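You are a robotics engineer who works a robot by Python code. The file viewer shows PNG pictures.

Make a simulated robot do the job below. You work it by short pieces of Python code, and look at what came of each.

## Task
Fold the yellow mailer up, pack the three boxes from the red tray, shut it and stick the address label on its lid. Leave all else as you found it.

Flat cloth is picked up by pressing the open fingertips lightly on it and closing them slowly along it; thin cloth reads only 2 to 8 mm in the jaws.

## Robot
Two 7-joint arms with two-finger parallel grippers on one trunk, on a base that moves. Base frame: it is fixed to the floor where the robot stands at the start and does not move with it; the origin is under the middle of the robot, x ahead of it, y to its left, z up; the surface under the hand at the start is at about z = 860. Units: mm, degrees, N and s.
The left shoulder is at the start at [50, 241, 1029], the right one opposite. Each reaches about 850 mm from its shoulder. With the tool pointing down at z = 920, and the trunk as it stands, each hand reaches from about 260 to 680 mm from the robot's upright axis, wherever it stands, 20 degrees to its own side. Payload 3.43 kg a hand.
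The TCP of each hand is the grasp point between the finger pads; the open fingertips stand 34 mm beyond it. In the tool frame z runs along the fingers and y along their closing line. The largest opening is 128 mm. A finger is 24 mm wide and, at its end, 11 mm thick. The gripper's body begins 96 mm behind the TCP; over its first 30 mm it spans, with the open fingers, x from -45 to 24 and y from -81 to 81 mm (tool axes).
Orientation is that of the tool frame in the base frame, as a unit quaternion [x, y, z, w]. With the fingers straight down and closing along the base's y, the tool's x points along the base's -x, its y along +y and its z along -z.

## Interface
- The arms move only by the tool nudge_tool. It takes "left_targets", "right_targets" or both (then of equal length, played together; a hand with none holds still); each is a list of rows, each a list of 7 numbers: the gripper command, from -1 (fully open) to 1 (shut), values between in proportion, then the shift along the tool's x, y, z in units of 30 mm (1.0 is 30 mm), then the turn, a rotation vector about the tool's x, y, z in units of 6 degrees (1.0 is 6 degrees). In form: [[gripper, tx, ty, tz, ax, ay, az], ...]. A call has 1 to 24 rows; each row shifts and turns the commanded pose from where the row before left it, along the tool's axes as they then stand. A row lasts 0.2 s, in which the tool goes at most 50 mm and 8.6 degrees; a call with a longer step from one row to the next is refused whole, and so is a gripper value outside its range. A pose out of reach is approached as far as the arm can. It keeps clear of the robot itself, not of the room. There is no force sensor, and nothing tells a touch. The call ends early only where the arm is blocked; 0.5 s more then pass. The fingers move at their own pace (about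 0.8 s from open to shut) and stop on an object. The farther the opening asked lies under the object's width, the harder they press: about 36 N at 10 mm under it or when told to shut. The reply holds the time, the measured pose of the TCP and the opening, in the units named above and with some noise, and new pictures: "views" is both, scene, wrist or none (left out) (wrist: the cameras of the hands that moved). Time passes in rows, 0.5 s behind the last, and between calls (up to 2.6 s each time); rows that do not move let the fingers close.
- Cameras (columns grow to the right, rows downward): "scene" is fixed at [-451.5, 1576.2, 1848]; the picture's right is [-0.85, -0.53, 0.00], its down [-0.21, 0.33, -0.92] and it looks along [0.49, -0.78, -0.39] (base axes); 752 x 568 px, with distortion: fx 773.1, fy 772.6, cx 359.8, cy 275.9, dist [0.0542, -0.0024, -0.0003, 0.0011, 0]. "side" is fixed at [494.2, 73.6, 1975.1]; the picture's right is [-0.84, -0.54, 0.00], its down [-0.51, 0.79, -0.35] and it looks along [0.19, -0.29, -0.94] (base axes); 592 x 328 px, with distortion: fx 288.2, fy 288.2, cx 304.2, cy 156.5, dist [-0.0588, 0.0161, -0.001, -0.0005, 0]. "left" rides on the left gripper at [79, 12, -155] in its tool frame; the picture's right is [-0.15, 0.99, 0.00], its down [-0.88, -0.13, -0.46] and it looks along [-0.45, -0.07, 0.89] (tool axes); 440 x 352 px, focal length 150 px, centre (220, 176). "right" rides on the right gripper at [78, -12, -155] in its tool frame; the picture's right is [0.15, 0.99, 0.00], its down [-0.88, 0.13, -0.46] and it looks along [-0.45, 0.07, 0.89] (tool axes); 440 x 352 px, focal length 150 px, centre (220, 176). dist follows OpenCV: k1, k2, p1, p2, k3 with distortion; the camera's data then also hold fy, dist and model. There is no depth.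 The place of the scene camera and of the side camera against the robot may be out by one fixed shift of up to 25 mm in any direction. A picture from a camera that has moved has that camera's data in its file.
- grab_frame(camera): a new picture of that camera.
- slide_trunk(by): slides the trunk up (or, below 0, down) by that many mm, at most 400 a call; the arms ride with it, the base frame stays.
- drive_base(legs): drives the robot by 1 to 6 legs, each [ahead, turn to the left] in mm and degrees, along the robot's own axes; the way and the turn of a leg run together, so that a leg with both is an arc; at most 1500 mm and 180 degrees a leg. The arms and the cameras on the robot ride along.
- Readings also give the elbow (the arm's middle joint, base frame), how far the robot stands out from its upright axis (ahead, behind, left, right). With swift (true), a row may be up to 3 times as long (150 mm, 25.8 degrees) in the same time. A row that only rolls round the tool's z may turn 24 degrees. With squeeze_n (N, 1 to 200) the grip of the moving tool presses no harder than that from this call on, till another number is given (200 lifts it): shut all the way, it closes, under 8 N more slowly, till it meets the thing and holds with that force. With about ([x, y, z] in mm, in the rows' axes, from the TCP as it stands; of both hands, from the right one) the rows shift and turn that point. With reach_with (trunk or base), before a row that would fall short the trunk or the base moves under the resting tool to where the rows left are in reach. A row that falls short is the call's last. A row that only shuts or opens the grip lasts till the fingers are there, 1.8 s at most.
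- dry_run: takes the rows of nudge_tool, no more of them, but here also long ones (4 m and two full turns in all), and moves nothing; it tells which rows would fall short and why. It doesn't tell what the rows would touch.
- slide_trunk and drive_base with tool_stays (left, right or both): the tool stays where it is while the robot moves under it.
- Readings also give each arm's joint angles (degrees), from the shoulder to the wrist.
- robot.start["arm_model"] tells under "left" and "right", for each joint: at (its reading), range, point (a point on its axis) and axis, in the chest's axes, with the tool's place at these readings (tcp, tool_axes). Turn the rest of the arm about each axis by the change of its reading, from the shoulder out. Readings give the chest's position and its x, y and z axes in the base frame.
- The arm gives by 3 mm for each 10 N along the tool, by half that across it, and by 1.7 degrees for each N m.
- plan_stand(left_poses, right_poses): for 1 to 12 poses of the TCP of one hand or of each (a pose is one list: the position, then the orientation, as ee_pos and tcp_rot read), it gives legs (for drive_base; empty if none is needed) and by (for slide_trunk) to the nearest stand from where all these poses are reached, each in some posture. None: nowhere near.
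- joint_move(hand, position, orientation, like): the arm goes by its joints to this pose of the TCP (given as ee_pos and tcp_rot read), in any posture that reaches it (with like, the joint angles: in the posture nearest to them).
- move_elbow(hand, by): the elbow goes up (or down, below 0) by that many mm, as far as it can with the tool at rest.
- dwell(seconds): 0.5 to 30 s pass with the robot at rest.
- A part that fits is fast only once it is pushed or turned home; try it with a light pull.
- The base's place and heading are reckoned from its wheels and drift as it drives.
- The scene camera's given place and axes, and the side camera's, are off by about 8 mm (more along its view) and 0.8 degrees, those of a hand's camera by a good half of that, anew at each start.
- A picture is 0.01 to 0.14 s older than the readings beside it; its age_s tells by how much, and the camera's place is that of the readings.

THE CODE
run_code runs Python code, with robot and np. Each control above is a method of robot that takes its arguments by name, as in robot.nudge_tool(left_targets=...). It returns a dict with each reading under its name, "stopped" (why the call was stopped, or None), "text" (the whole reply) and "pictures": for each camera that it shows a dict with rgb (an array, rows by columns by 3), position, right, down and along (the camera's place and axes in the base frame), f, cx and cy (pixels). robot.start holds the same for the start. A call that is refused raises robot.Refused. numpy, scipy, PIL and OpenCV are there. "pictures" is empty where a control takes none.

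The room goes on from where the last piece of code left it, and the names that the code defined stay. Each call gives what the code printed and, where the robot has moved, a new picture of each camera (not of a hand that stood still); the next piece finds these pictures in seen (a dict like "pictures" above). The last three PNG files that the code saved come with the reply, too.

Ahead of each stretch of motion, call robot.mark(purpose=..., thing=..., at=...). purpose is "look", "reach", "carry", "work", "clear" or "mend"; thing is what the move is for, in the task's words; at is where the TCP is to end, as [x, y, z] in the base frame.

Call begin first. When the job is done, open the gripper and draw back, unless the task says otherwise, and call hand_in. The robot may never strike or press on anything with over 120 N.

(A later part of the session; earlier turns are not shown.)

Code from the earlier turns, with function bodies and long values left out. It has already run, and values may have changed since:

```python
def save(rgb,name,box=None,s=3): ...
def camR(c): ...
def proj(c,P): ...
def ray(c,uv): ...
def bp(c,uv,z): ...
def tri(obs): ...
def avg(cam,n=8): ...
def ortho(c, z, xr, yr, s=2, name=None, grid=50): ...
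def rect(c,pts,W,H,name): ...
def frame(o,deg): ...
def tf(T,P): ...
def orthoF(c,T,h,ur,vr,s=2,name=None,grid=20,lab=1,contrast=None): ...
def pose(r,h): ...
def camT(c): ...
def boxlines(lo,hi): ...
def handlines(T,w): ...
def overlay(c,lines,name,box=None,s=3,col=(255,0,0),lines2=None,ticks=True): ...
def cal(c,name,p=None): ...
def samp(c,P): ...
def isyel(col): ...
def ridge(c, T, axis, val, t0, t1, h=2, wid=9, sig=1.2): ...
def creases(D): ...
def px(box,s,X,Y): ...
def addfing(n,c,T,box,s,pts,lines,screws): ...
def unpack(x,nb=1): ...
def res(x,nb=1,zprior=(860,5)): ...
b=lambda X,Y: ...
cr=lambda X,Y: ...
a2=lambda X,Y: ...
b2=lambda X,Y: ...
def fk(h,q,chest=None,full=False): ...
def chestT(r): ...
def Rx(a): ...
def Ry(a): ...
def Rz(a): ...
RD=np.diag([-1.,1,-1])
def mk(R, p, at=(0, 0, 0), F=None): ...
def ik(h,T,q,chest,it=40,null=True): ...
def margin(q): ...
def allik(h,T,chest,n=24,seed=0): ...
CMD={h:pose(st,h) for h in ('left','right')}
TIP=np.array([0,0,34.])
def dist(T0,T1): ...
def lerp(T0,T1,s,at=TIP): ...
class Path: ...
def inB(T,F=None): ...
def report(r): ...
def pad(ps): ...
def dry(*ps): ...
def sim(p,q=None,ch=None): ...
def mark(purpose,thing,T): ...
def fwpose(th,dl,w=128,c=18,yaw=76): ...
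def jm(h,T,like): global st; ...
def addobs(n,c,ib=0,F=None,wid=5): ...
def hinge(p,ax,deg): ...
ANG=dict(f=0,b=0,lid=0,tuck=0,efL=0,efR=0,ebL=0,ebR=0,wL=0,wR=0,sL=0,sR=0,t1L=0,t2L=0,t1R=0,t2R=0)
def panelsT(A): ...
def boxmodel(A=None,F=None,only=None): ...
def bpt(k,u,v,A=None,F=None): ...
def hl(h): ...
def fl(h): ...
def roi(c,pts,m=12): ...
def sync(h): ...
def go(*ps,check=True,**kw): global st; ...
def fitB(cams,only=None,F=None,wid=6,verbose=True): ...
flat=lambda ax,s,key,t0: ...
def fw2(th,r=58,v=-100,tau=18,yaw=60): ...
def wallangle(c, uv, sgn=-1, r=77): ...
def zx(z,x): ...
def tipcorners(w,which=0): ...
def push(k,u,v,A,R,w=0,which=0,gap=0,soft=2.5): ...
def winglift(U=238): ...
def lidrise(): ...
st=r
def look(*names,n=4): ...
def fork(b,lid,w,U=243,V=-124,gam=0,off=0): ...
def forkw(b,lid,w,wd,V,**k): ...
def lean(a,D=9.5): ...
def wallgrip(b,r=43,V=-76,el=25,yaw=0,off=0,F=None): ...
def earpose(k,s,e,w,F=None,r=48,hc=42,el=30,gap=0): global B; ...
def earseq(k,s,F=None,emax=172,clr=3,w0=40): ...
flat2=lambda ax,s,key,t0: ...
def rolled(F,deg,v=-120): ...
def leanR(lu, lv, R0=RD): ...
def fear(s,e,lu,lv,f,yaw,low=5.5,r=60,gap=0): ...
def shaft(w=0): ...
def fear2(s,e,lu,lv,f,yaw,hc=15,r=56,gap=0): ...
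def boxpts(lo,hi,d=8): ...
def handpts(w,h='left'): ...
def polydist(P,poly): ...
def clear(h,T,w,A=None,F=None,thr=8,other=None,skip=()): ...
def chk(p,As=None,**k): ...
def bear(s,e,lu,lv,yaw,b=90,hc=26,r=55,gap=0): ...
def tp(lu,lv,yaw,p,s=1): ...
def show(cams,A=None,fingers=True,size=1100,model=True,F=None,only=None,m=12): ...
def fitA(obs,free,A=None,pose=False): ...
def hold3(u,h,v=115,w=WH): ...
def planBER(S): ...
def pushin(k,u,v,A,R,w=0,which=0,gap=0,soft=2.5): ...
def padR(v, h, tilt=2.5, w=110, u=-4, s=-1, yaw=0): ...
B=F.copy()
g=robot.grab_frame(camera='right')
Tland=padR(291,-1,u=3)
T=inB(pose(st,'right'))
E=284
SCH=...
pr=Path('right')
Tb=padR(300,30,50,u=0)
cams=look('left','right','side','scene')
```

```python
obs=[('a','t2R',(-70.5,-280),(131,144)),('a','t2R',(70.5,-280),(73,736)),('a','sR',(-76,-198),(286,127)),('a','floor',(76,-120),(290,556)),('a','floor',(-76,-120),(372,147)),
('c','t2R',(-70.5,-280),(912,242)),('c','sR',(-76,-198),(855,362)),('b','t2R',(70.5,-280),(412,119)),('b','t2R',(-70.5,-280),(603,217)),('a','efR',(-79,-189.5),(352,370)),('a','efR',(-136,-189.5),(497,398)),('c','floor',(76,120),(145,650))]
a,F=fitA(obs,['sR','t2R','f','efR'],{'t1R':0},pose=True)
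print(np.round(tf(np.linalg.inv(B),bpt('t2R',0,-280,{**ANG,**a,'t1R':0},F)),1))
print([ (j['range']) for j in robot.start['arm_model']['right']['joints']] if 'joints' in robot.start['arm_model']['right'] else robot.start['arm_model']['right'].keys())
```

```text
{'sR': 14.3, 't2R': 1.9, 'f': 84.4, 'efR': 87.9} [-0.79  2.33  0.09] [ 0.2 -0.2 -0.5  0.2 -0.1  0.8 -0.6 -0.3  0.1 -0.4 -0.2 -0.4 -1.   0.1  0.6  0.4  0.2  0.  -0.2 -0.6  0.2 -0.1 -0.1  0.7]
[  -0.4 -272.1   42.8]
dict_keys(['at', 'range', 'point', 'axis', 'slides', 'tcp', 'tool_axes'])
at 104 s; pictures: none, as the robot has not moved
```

```python
B=F.copy();ANG.update(a);ANG['t1R']=0
print(robot.start['arm_model']['right']['range'])
def roll2d(s,t,d,tau,w=None,gB=0.5,gA=0,f1=0.5):
    c,sn=lambda a:np.cos(np.radians(a)),lambda a:np.sin(np.radians(a))
    e=lambda a:np.array([-c(a),sn(a)]);S=s+t
    P1=np.array([-120,1.])+78*e(s);P2=P1+7*e(s+t*f1);n=np.array([-sn(S),-c(S)])
    Pc=P2+d*e(S)+(1.2+gA)*n;y=np.array([c(tau),sn(tau)])
    PA=Pc if y@n>=0 else Pc-11*y
    if w is None:
        n1=np.array([-sn(s),-c(s)]);w=((np.array([-120,1.])-PA)@n1+1.2+gB)/(-y@n1)
    return PA,PA-w*y,w
def rollT(PB,w,tau,side=-1,u=0,bias=(-2,1.5),lu=0,F=None):
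    R=Ry(lu)@leanR(0,side*tau,RD)
    return mk(R,(u,-side*(PB[0]+bias[0]),PB[1]+bias[1]),(0,side*w/2,34),F)
RS=[(27,2,38,54,4),(37,4,40,54,22),(48,7,41,54,40),(59,12,42,54,56),(70,20,42,54,68),(80,31,42,54,72),(87,46,41,53,72),(90,62,41,50,None),(90,78,42,46,None),(90,94,43,40,None),(90,110,45,33,None),(90,126,48,26,None),(90,141,51,19,None),(90,155,55,12,None),(90,167,60,6,None),(90,175,64,2,None),(90,180,66,0,None)]
for s,t,d,tau,w in RS:
    PA,PB,w=roll2d(s,t,d,tau,w);print(s,t,np.round(PA),np.round(PB),round(w,1))
def planroll(side,h,lu=0,bias=(-2,1.5),pre=()):
    p=Path(h);As=[];n='L' if side>0 else 'R'
    for s,t,d,tau,w in RS:
        PA,PB,w=roll2d(s,t,d,tau,w);yield rollT(PB,w,tau,side,0,bias,lu*tau/54),w,{'s'+n:s,'t1'+n:t/2,'t2'+n:t/2}
for lu in (0,-10):
    pr=Path('right').via([rollT((-312,20),50,53,lu=lu),rollT((-296,15),0,54,lu=lu)],w=0,v=14).to(rollT((-266,15),0,54,lu=lu),v=16);As=[{}]*len(pr.P)
    for T,w,A in planroll(-1,'right',lu):
        m=len(pr.P);pr.to(T,w,n=1);As+=[A]*(len(pr.P)-m)
    sim(pr)
chk(pr,As,thr=9)
```

```text
[[-66.0, 170.0], [-23.0, 147.0], [-147.0, 147.0], [2.0, 144.0], [-164.0, 164.0], [-115.0, 115.0], [-172.0, 172.0]]
27 2 [-236.   48.] [-238.   45.] 4
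37 4 [-225.   69.] [-238.   51.] 22
48 7 [-208.   88.] [-231.   56.] 40
59 12 [-184.  105.] [-217.   59.] 56
70 20 [-156.  114.] [-196.   59.] 68
80 31 [-125.  116.] [-168.   57.] 72
87 46 [-95. 116.] [-138.   59.] 72
90 62 [-81. 105.] [-122.   57.] 63.7
90 78 [-75.  94.] [-122.   46.] 67.6
90 94 [-72.  82.] [-122.   40.] 65.0
90 110 [-72.  69.] [-122.   36.] 59.8
90 126 [-74.  55.] [-122.   32.] 52.8
90 141 [-80.  42.] [-122.   28.] 43.7
90 155 [-89.  31.] [-122.   24.] 33.6
90 167 [-98.  22.] [-122.   19.] 23.4
90 175 [-106.   16.] [-122.   15.] 15.5
90 180 [-112.   13.] [-122.   13.] 9.9
[(2, 0), (0, 1), (0, 7), (0, 12), (0, 14), (0, 5), (1, 0), (8, 0), (11, 0), (13, 0), (15, 0), (18, 0), (22, 0), (25, 0), (25, 0), (25, 0), (23, 0), (21, 0), (19, 0), (17, 0), (15, 0), (14, 0), (14, 0), (15, 0)] [ 102.   34.  -86.   92.  -79.  100. -125.]
[(1, 0), (0, 6), (0, 15), (0, 21), (0, 23), (0, 23), (0, 13), (0, 4), (6, 0), (8, 0), (11, 0), (15, 0), (18, 0), (22, 0), (24, 0), (25, 0), (24, 0), (22, 0), (20, 0), (17, 0), (15, 0), (13, 0), (12, 0), (12, 0), (13, 0)] [  99.   33.  -82.   92.  -82.  102. -124.]
0 [-1, -275, 64] 92 []
1 [-2, -283, 57] 73 []
2 [-2, -290, 48] 55 []
3 [-3, -296, 39] 37 []
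4 [-2, -298, 28] 18 []
5 [0, -298, 16] 0 ['tip-table 6']
6 [0, -283, 16] 0 ['tip-table 6']
7 [0, -268, 16] 0 ['tip-t2R 5', 'tip-table 6']
8 [0, -239, 48] 4 ['tip-t2R 0', 'shaft-t2R 2']
9 [-2, -234, 61] 22 ['tip-t2R 0', 'shaft-t2R 2']
10 [-3, -221, 74] 40 ['tip-t2R 1', 'shaft-t2R 9']
11 [-4, -203, 83] 56 ['tip-t2R 2']
12 [-5, -178, 88] 68 ['tip-t2R 3']
13 [-5, -149, 87] 72 ['tip-t2R 2']
14 [-5, -118, 89] 72 ['tip-t2R 2']
15 [-4, -103, 82] 64 ['tip-efR 4', 'tip-sR 4', 'tip-t2R 1']
16 [-4, -100, 71] 68 ['tip-efR 4', 'tip-sR 4', 'tip-t2R 1']
17 [-3, -99, 62] 65 ['tip-efR 4', 'tip-sR 4', 'tip-t2R 1']
18 [-2, -99, 54] 60 ['tip-efR 4', 'tip-sR 4', 'tip-t2R 1']
19 [-1, -100, 45] 53 ['tip-efR 4', 'tip-sR 4', 'tip-t2R 0']
20 [0, -103, 37] 44 ['tip-efR 4', 'tip-sR 4', 'tip-t2R 0']
21 [0, -107, 29] 34 ['tip-efR 4', 'tip-sR 4', 'tip-t2R 0', 'shaft-t2R 8']
22 [0, -112, 22] 23 ['tip-efR 4', 'tip-ebR 7', 'tip-sR 4', 'tip-t2R 0', 'shaft-efR 8', 'shaft-ebR 7', 'shaft-sR 7', 'shaft-t1R 7', 'shaft-t2R 4']
23 [0, -116, 17] 15 ['tip-efR 4', 'tip-ebR 1', 'tip-sR 4', 'tip-t2R 0', 'shaft-efR 5', 'shaft-ebR 1', 'shaft-sR 5', 'shaft-t1R 4', 'shaft-t2R 1']
24 [0, -119, 15] 10 ['tip-efR 4', 'tip-ebR 2', 'tip-sR 4', 'tip-t2R 1', 'shaft-efR 4', 'shaft-ebR 2', 'shaft-sR 4', 'shaft-t1R 3', 'shaft-t2R 1']
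at 104 s; pictures: none, as the robot has not moved
```

```python
RS=[(27,2,40,48,4),(37,4,41,49,22),(48,7,42,51,40),(59,12,42,53,56),(70,20,42,54,68),(80,31,42,54,72),(87,46,41,53,72),(90,62,41,50,67),(90,78,42,46,None),(90,94,43,40,None),(90,110,45,33,None),(90,126,48,26,None),(90,141,51,19,None),(90,155,55,12,None),(90,167,60,6,None),(90,175,64,2,None),(90,180,66,0,None)]
def mkroll(lu,tau0):
    pr=Path('right').via([rollT((-306,19),50,tau0,lu=lu),rollT((-292,14),0,tau0,lu=lu)],w=0,v=15).to(rollT((-264,15),0,tau0,lu=lu),v=16);As=[{}]*len(pr.P);n0=len(pr.P)
    pr.to(rollT((-252,27),0,tau0,lu=lu),n=1);As+=[{'sR':18}]
    for T,w,A in planroll(-1,'right',lu):
        m=len(pr.P);pr.to(T,w,n=1);As+=[A]*(len(pr.P)-m)
    return pr,As,n0
for lu,t0 in ((0,47),(4,47)):
    pr,As,n0=mkroll(lu,t0);sim(pr);dry(pr)
pr,As,n0=mkroll(0,47)
for T,w in pr.P[:n0+2]: print(np.round(tf(inB(T),[[0,w/2,34],[0,w/2+11,34],[0,-w/2-11,34]])[:,1:]).tolist(),w)
```

```text
[(3, 0), (2, 0), (1, 0), (0, 2), (0, 5), (1, 0), (3, 0), (6, 0), (9, 0), (11, 0), (13, 0), (15, 0), (18, 0), (22, 0), (26, 0), (28, 0), (27, 0), (25, 0), (23, 0), (20, 0), (18, 0), (16, 0), (15, 0), (15, 0), (16, 0)] [ 103.   34.  -87.   92.  -79.   99. -125.]
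25 rows: every row is in reach
[(4, 0), (3, 0), (2, 0), (1, 0), (0, 1), (2, 0), (4, 0), (7, 0), (10, 0), (12, 0), (14, 0), (16, 0), (19, 0), (23, 0), (26, 0), (27, 0), (26, 0), (25, 0), (23, 0), (21, 0), (19, 0), (17, 0), (16, 0), (16, 0), (17, 0)] [ 104.   34.  -89.   92.  -78.   98. -125.]
25 rows: every row is in reach
[[-246.0, 95.0], [-239.0, 103.0], [-311.0, 20.0]] 88.0
[[-260.0, 76.0], [-253.0, 84.0], [-311.0, 18.0]] 66.0
[[-274.0, 56.0], [-266.0, 64.0], [-311.0, 16.0]] 44.0
[[-285.0, 36.0], [-277.0, 44.0], [-307.0, 12.0]] 22.0
[[-294.0, 16.0], [-286.0, 24.0], [-302.0, 7.0]] 0.0
[[-280.0, 16.0], [-272.0, 24.0], [-288.0, 8.0]] 0.0
[[-266.0, 17.0], [-258.0, 25.0], [-274.0, 8.0]] 0.0
[[-254.0, 29.0], [-246.0, 37.0], [-262.0, 20.0]] 0.0
[[-241.0, 51.0], [-233.0, 60.0], [-251.0, 40.0]] 4.0
at 104 s; pictures: scene, side
```

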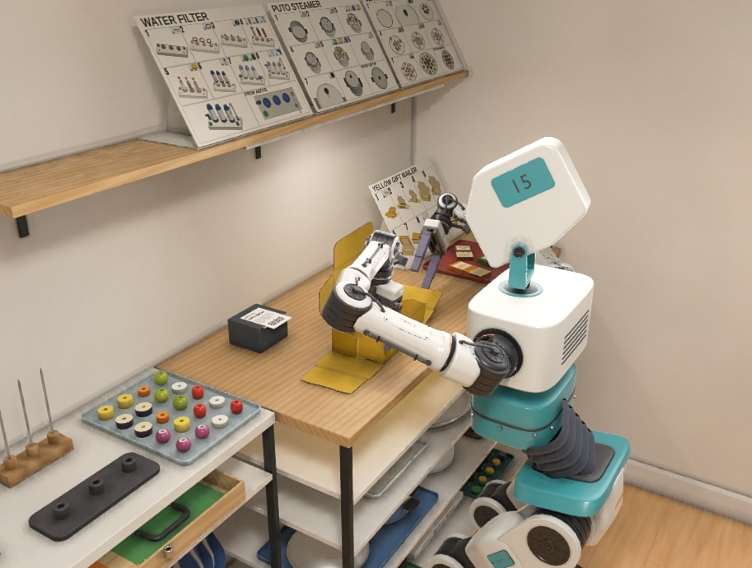

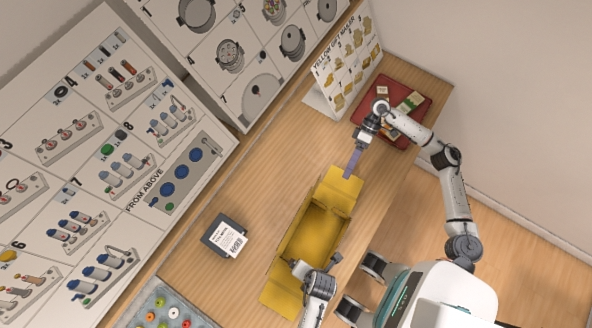

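```python
pa=Path('right').via([rollT((-300,52),0,48),rollT((-309,30),0,47,lu=2),rollT((-296,15),0,47,lu=3),rollT((-284,14),0,47,lu=3)],w=0,v=13)
for i in range(len(pa.P)): pa.P[i]=(pa.P[i][0],max(0,110-27.5*(i+1)))
for T,w in pa.P: print(np.round(tf(inB(T),[[0,w/2,34],[0,w/2+11,34],[0,-w/2-11,34]])[:,1:]).tolist(),w)
n0=len(pa.P)
pa.to(rollT((-265,16),0,47,lu=2),n=1).to(rollT((-252,28),0,47,lu=1),n=1)
RL=list(planroll(-1,'right',0))
for T,w,A in RL[:8]: pa.to(T,w,v=20)
sim(pa)
mark('work','raise the right side wall of the yellow mailer',pa.P[-1][0])
r=go(pa)
cams=look('left','right','side','scene')
ANG.update(sR=90,t1R=31,t2R=31)
show([cams[1],cams[2],cams[3]],only=['floor','sR','t2R','efR'],m=20)
```

```text
[[-252.0, 97.0], [-245.0, 106.0], [-313.0, 26.0]] 82.5
[[-272.0, 80.0], [-265.0, 88.0], [-316.0, 31.0]] 55.0
[[-291.0, 62.0], [-284.0, 70.0], [-317.0, 33.0]] 27.5
[[-307.0, 40.0], [-300.0, 48.0], [-315.0, 32.0]] 0
[[-307.0, 28.0], [-299.0, 36.0], [-314.0, 20.0]] 0
[[-298.0, 18.0], [-291.0, 26.0], [-306.0, 10.0]] 0
[[-286.0, 16.0], [-278.0, 24.0], [-294.0, 7.0]] 0
[(3, 0), (1, 0), (0, 2), (0, 5), (0, 6), (0, 2), (1, 0), (4, 0), (7, 0), (8, 0), (9, 0), (11, 0), (13, 0), (14, 0), (15, 0), (17, 0), (19, 0), (20, 0), (22, 0), (24, 0), (26, 0), (27, 0)] [  74.   51.  -51.   89.  -59.   88. -143.]
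22 rows: every row is in reach
t 108.7 stopped None chest [26.4, -1.3, 1030.2] [33.8, 1.8, 0.1]
left tipB [-25.9 116.8  63.3] err(B) [ 2.7 -0.8  7.9] rot [ 2.  -0.   0.1] w 111.9 q [118, 29, -94, 105, 107, -91, 165]
right tipB [  -0.4 -104.    80.3] err(B) [-0.3  0.2 -1. ] rot [-0.3  0.  -0.1] w 67.2 q [76, 51, -54, 89, -57, 86, -144]
at 109 s; pictures: scene, right, side, a.png, b.png, c.png
```

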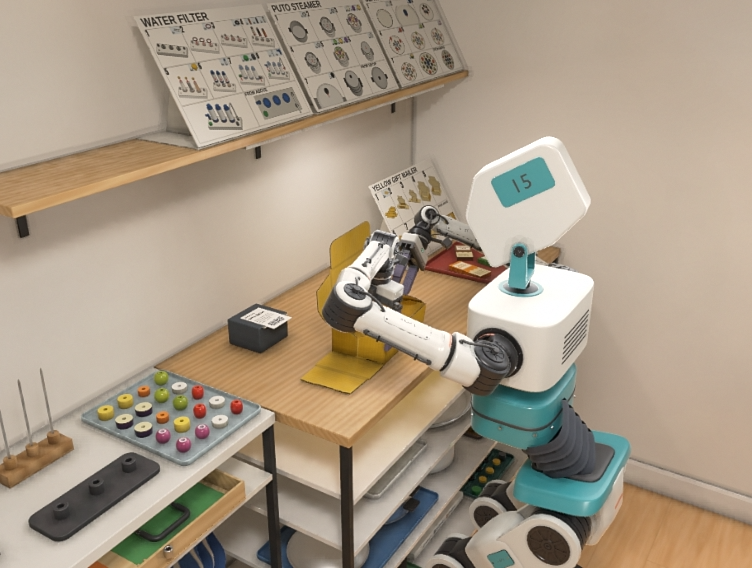

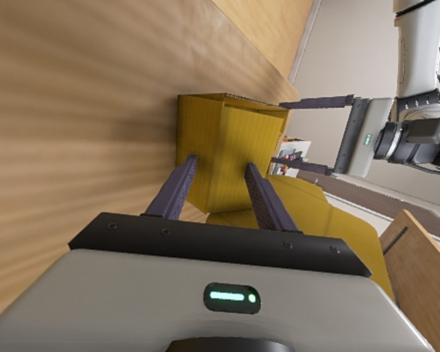

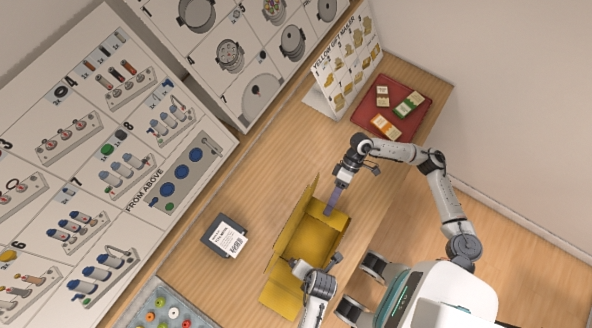

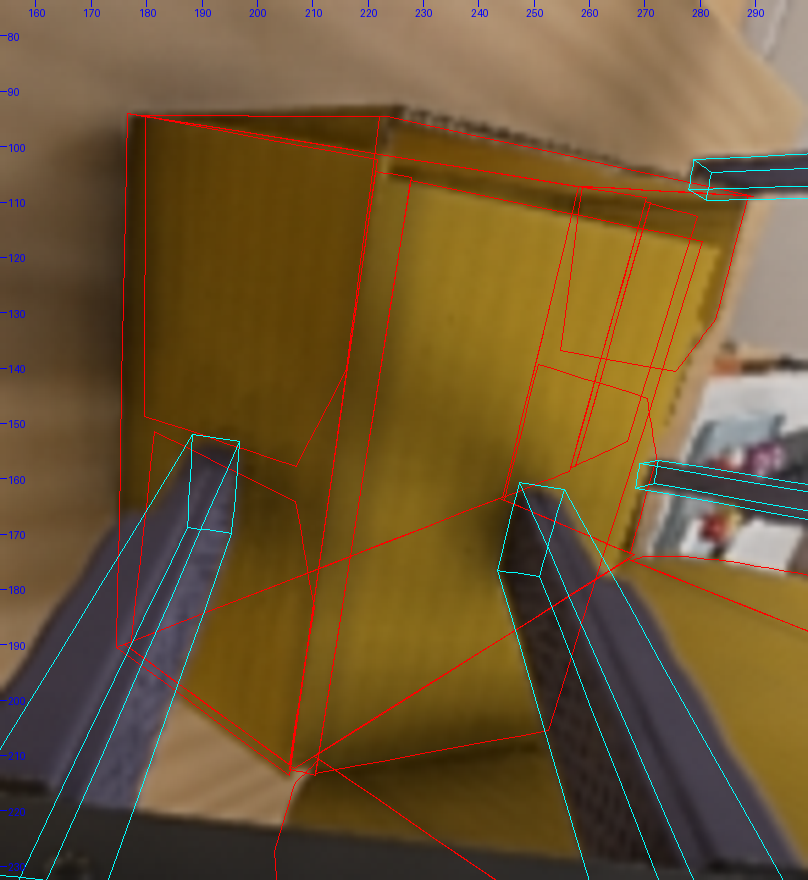

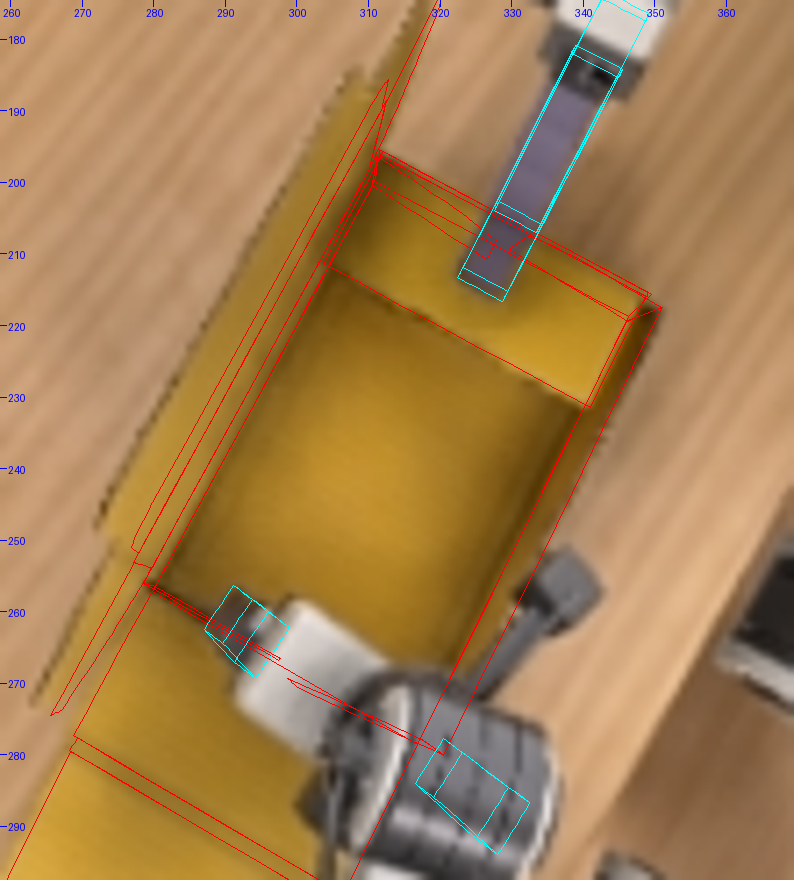

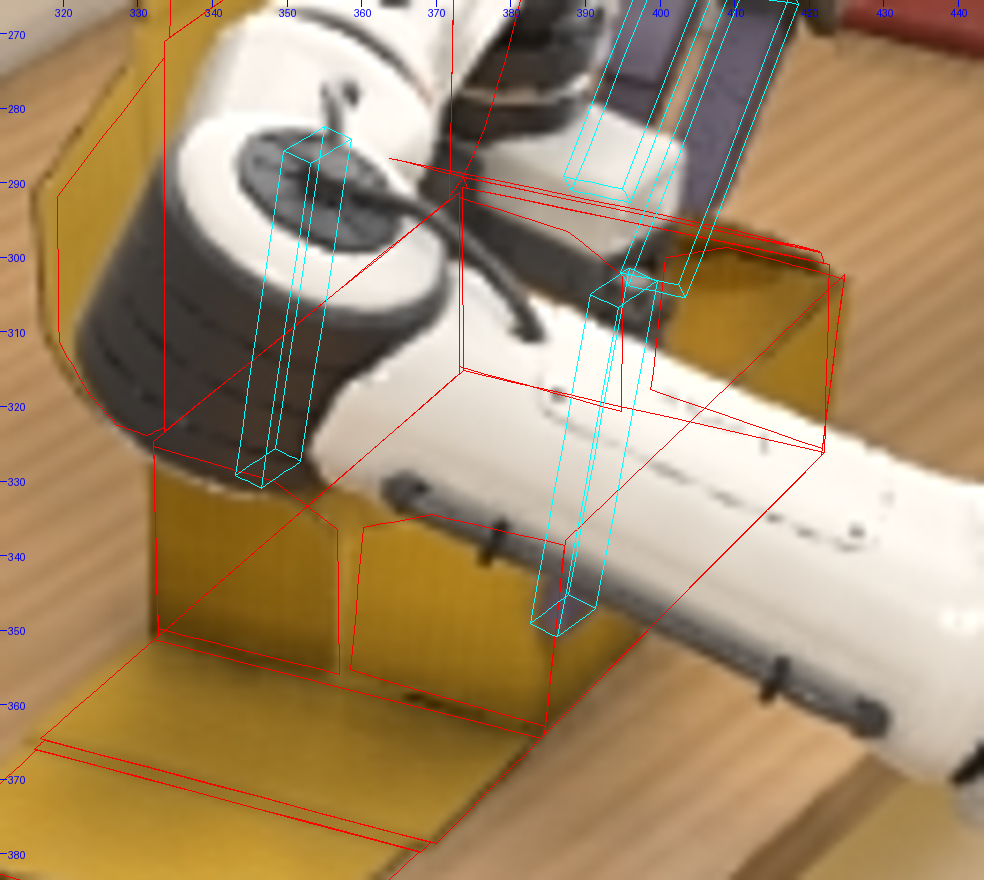

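```python
RL=list(planroll(-1,'right',0,bias=(-1,1)))
pa=Path('right')
for T,w,A in RL[8:]: pa.to(T,w,v=10,a=5)
print(len(pa.P))
mark('work','fold the right inner wall of the yellow mailer down',pa.P[-1][0])
r=go(pa)
print(r['text'])
cams=look('left','right','side','scene')
ANG.update(sR=90,t1R=90,t2R=90,f=88,efR=90,ebR=90,lid=-2)
show([cams[1],cams[2],cams[3]],only=['floor','sR','t2R','efR'],m=20)
```

```text
16
16 rows: every row is in reach
t 112.3 stopped None chest [26.4, -0.8, 1029.7] [33.8, 1.8, 0.1]
left tipB [-26.3 118.4  63.8] err(B) [2.2 0.8 8.4] rot [ 2.  -0.   0.1] w 111.8 q [118, 29, -93, 105, 107, -91, 165]
right tipB [  -0.3 -115.    13.8] err(B) [-0.2  2.8 -0.2] rot [-0.   0.2  0. ] w 9.9 q [98, 32, -80, 92, -83, 104, -124]
clock: 112.3
left_ee_pos: [453.2, 85.2, 957.0]
left_tcp_rot: [-0.695, 0.714, -0.062, 0.061]
left_gripper_width: 111.8
left_joint angles: [118.1, 28.6, -93.4, 105.4, 106.8, -90.8, 164.9]
left_elbow: [326.6, 369.6, 1163.1]
right_ee_pos: [504.9, -145.3, 907.5]
right_tcp_rot: [-0.042, 0.999, 0.0, -0.002]
right_gripper_width: 9.9
right_joint angles: [97.6, 32.1, -80.4, 91.8, -82.7, 103.6, -123.7]
right_elbow: [349.2, -390.0, 1070.6]
right joints allow a turn about the tool's z of: [300.0, -40.0]
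trunk travel left (down, up): [-201.0, 200.0]
robot x, y, heading: [33.8, 1.8, 0.1]
stands out: [524.0, 280.0, 429.0, 455.0]
chest position: [26.4, -0.8, 1029.7]
chest axes: [[1.0, 0.0003, 0.0013], [-0.0003, 1.0, -0.0001], [-0.0013, 0.0001, 1.0]]
at 112 s; pictures: scene, right, side, a.png, b.png, c.png
```

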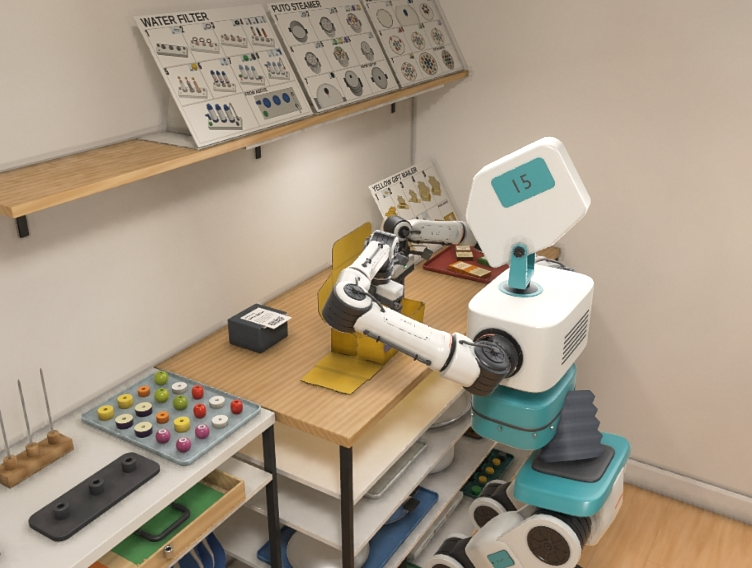

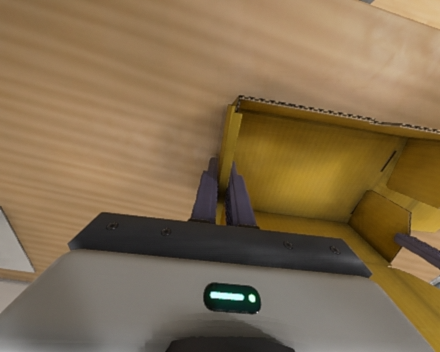

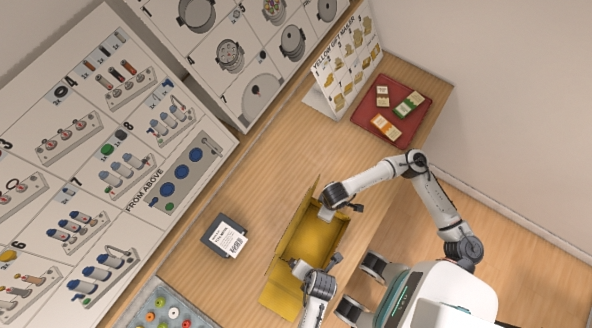

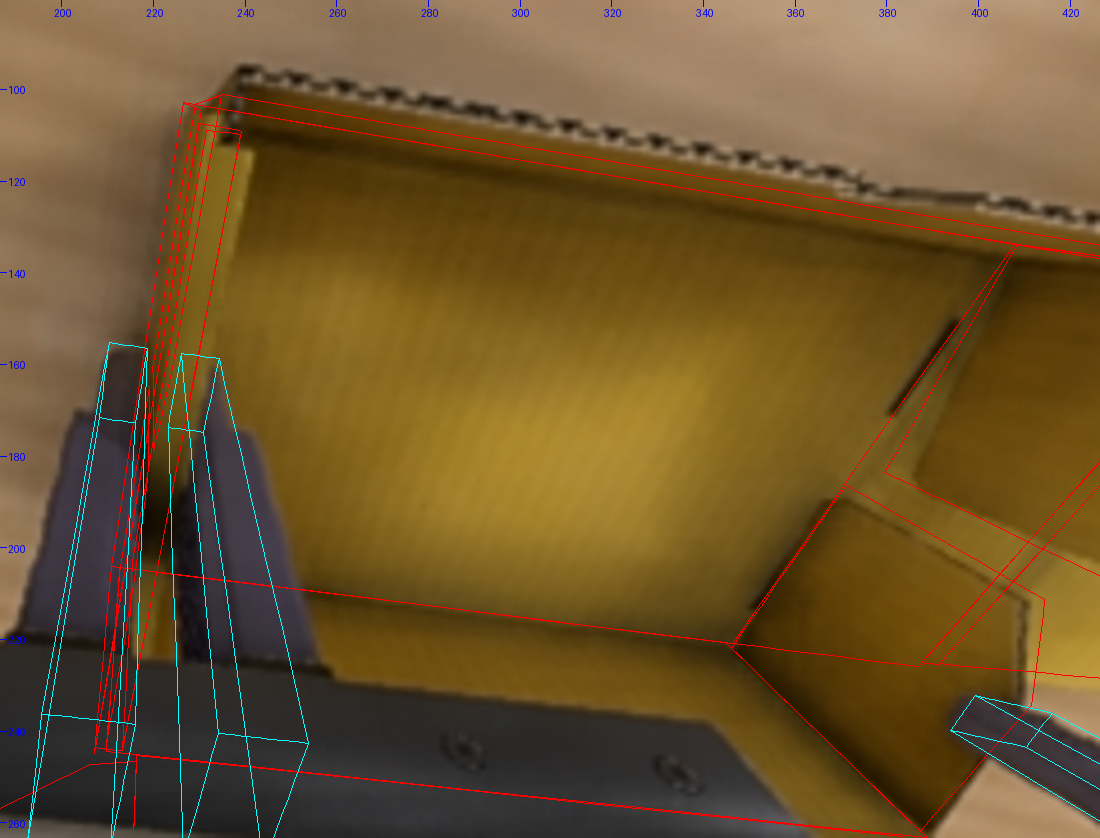

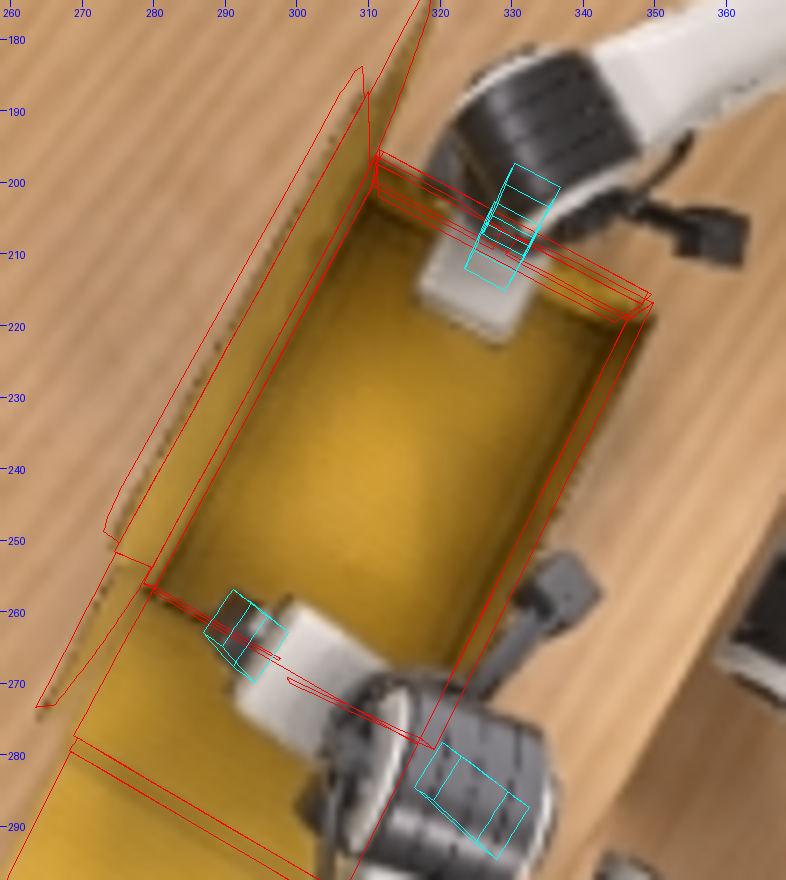

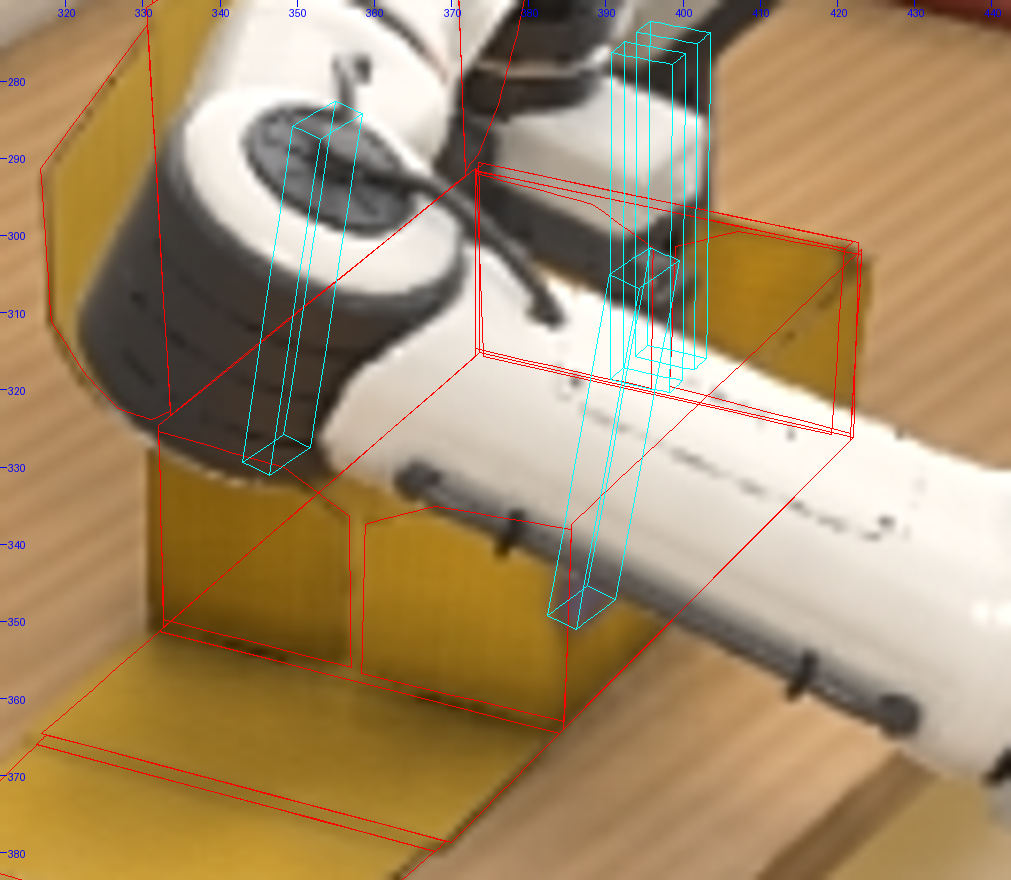

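```python
T0=CMD['right'].copy();T1=T0.copy();T1[:3,3]+=B[:3,:3]@np.array([0,-1.0,0]);T2=T1.copy();T2[2,3]-=4
pa=Path('right').to(T1,w=2,n=1).wait(2).to(T2,n=3)
mark('work','press the right inner wall of the yellow mailer into its slots',T2)
r=go(pa)
print(r['text'][:200], [k for k in r.keys()])
cams=look('left','right','side','scene')
show([cams[1],cams[2],cams[3]],only=['sR','t2R','efR'],m=20,model=False,fingers=False)
```

```text
6 rows: every row is in reach
t 114.3 stopped None chest [27.1, 0.5, 1030.8] [33.8, 1.8, 0.1]
left tipB [-26.6 118.5  63.7] err(B) [2.  0.9 8.3] rot [1.9 0.1 0.1] w 111.6 q [118, 29, -93, 105, 107, -91, 165]
right tipB [  -0.2 -115.2   13.7] err(B) [-0.1  3.6  3.7] rot [-0.   0.2  0.3] w 8.5 q [100, 32, -84, 92, -80, 101, -124]
clock: 114.3
left_ee_pos: [453.0, 85.3, 956.9]
left_tcp_rot: [-0.695, 0.714, -0.062, 0.06]
left_gripper_width: 111.6
left_joint angles: [118.1, 28.6, -93.4, 105.4, 106.8, -90.8, 164.9]
left_elbow: [32 ['stopped', 'text', 'clock', 'left_ee_pos', 'left_tcp_rot', 'left_gripper_width', 'left_joint angles', 'left_elbow', 'right_ee_pos', 'right_tcp_rot', 'right_gripper_width', 'right_joint angles', 'right_elbow', "right joints allow a turn about the tool's z of", 'trunk travel left (down, up)', 'robot x, y, heading', 'stands out', 'chest position', 'chest axes', 'pictures']
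at 114 s; pictures: scene, side, a.png, b.png, c.png
```

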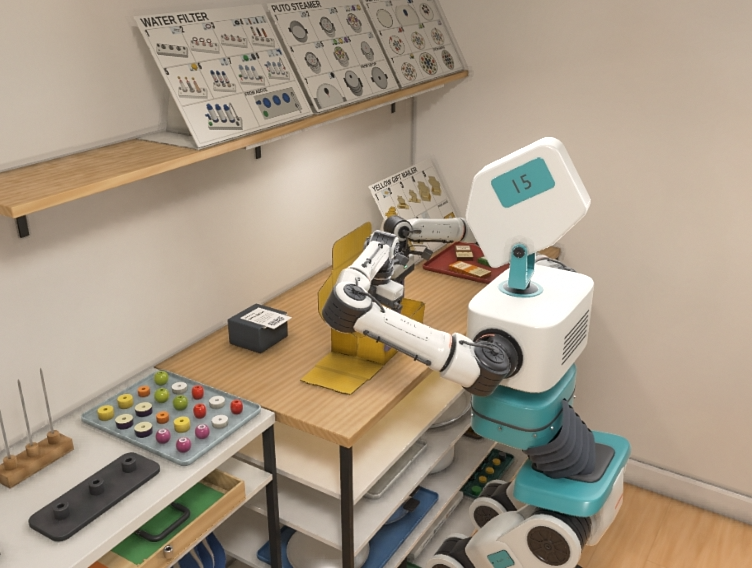

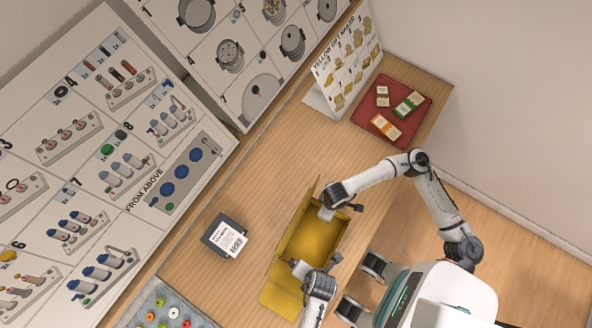

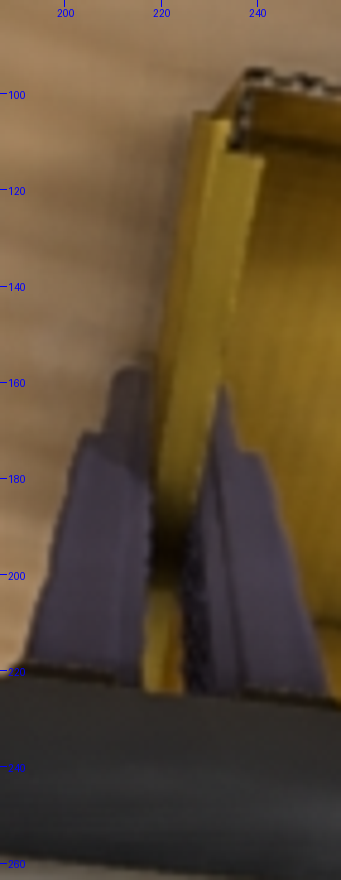

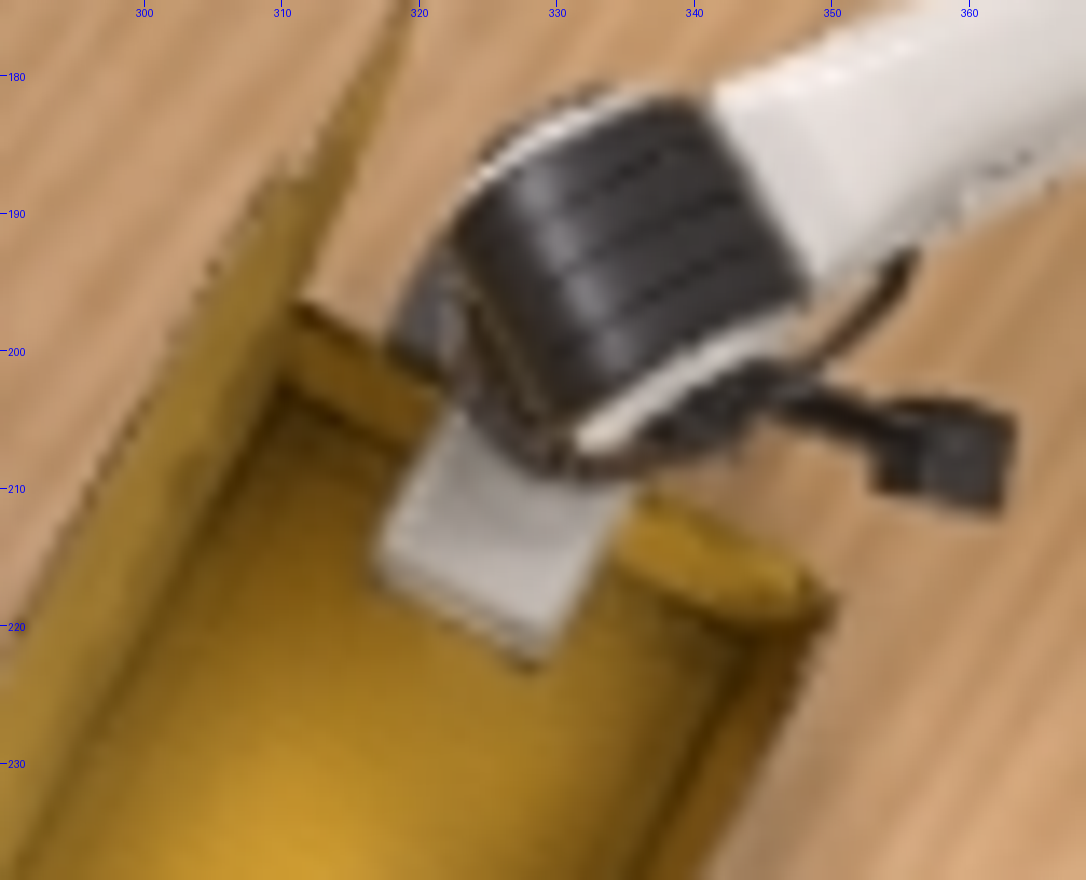

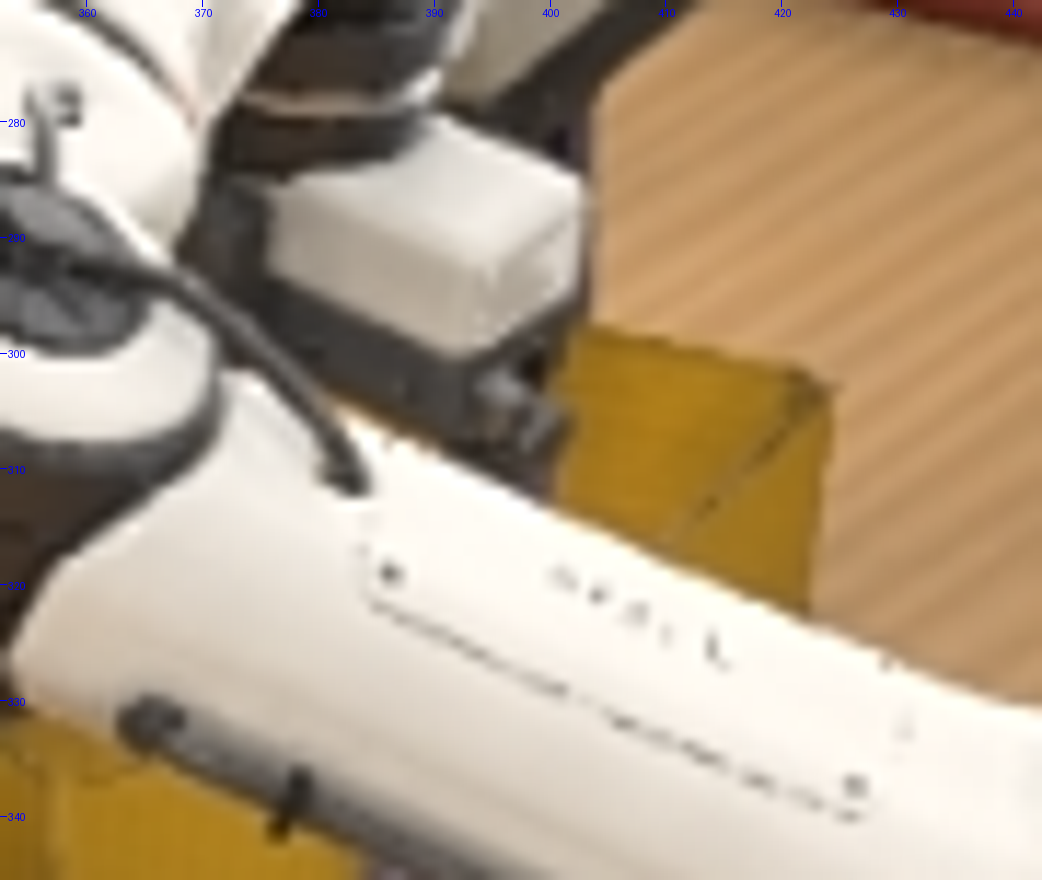

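```python
def rotabout(T,R,p,F=None):
    F=B if F is None else F
    M=np.eye(4);M[:3,:3]=R;M[:3,3]=np.asarray(p,float)-R@np.asarray(p,float);return F@M@np.linalg.inv(F)@T
T1=rotabout(CMD['right'],Rx(-2.5),(0,-117,70));T2=T1.copy();T2[2,3]-=3
print(np.round(tf(inB(T1),TIP),1))
pa=Path('right').to(T1,n=2).to(T2,n=2)
r=go(pa)
c1=look('right',n=8)[0]
overlay(c1,[],'a.png',(190,80,270,200),8)
```

```text
[   0.  -121.4   10.1]
4 rows: every row is in reach
t 115.3 stopped None chest [26.8, 0.6, 1030.8] [33.8, 1.8, 0.1]
left tipB [-26.6 118.5  63.7] err(B) [2.  0.9 8.3] rot [1.9 0.1 0.2] w 111.6 q [118, 29, -93, 105, 107, -91, 165]
right tipB [  -0.2 -115.4   13.6] err(B) [-0.1  4.8  6.5] rot [-1.9  0.3  0.1] w 8.5 q [100, 32, -84, 92, -81, 101, -124]
at 115 s; pictures: scene, side, a.png
```

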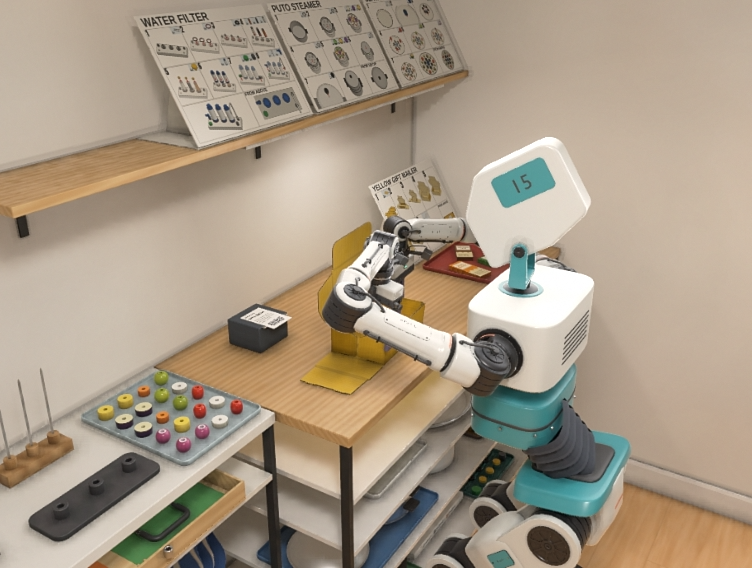

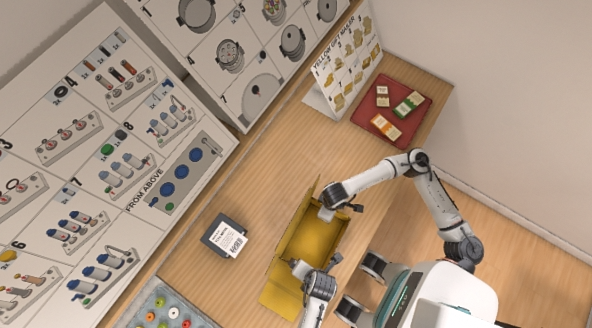

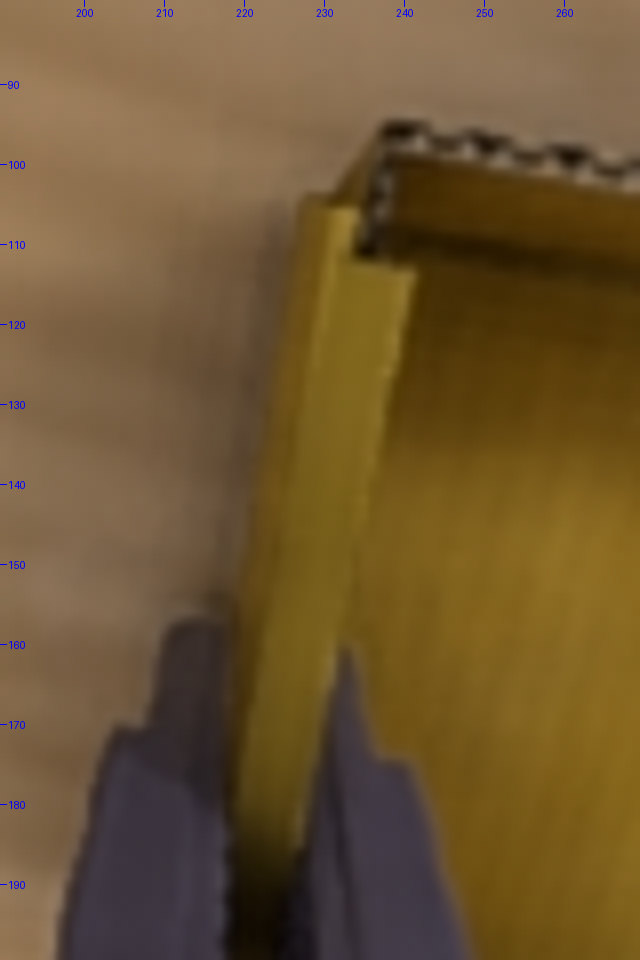

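```python
Tn=mk(RD,(0,-117,14),TIP)
pa=Path('right').to(Tn,n=1).to(mk(RD,(0,-113,15),TIP),w=34,n=2)
mark('work','check that the right wall of the yellow mailer holds',pa.P[-1][0])
r=go(pa)
cams=look('left','right','side','scene')
overlay(cams[1],[],'a.png',(170,80,300,220),6)
show([cams[1],cams[2],cams[3]][:0])
overlay(cams[2],boxmodel(),'b.png',(290,185,365,240),12)
overlay(cams[3],[],'c.png',(380,280,440,335),14)
```

```text
3 rows: every row is in reach
t 117.0 stopped None chest [27.4, 0.0, 1030.7] [33.8, 1.8, 0.1]
left tipB [-26.5 118.3  63.8] err(B) [2.1 0.6 8.4] rot [ 2. -0. -0.] w 111.6 q [118, 29, -93, 105, 107, -91, 165]
right tipB [  -0.7 -111.4   14.5] err(B) [-0.7  1.6 -0.5] rot [ 0.  -0.   0.3] w 34.6 q [100, 32, -84, 92, -80, 101, -124]
at 117 s; pictures: scene, right, side, a.png, b.png, c.png
```

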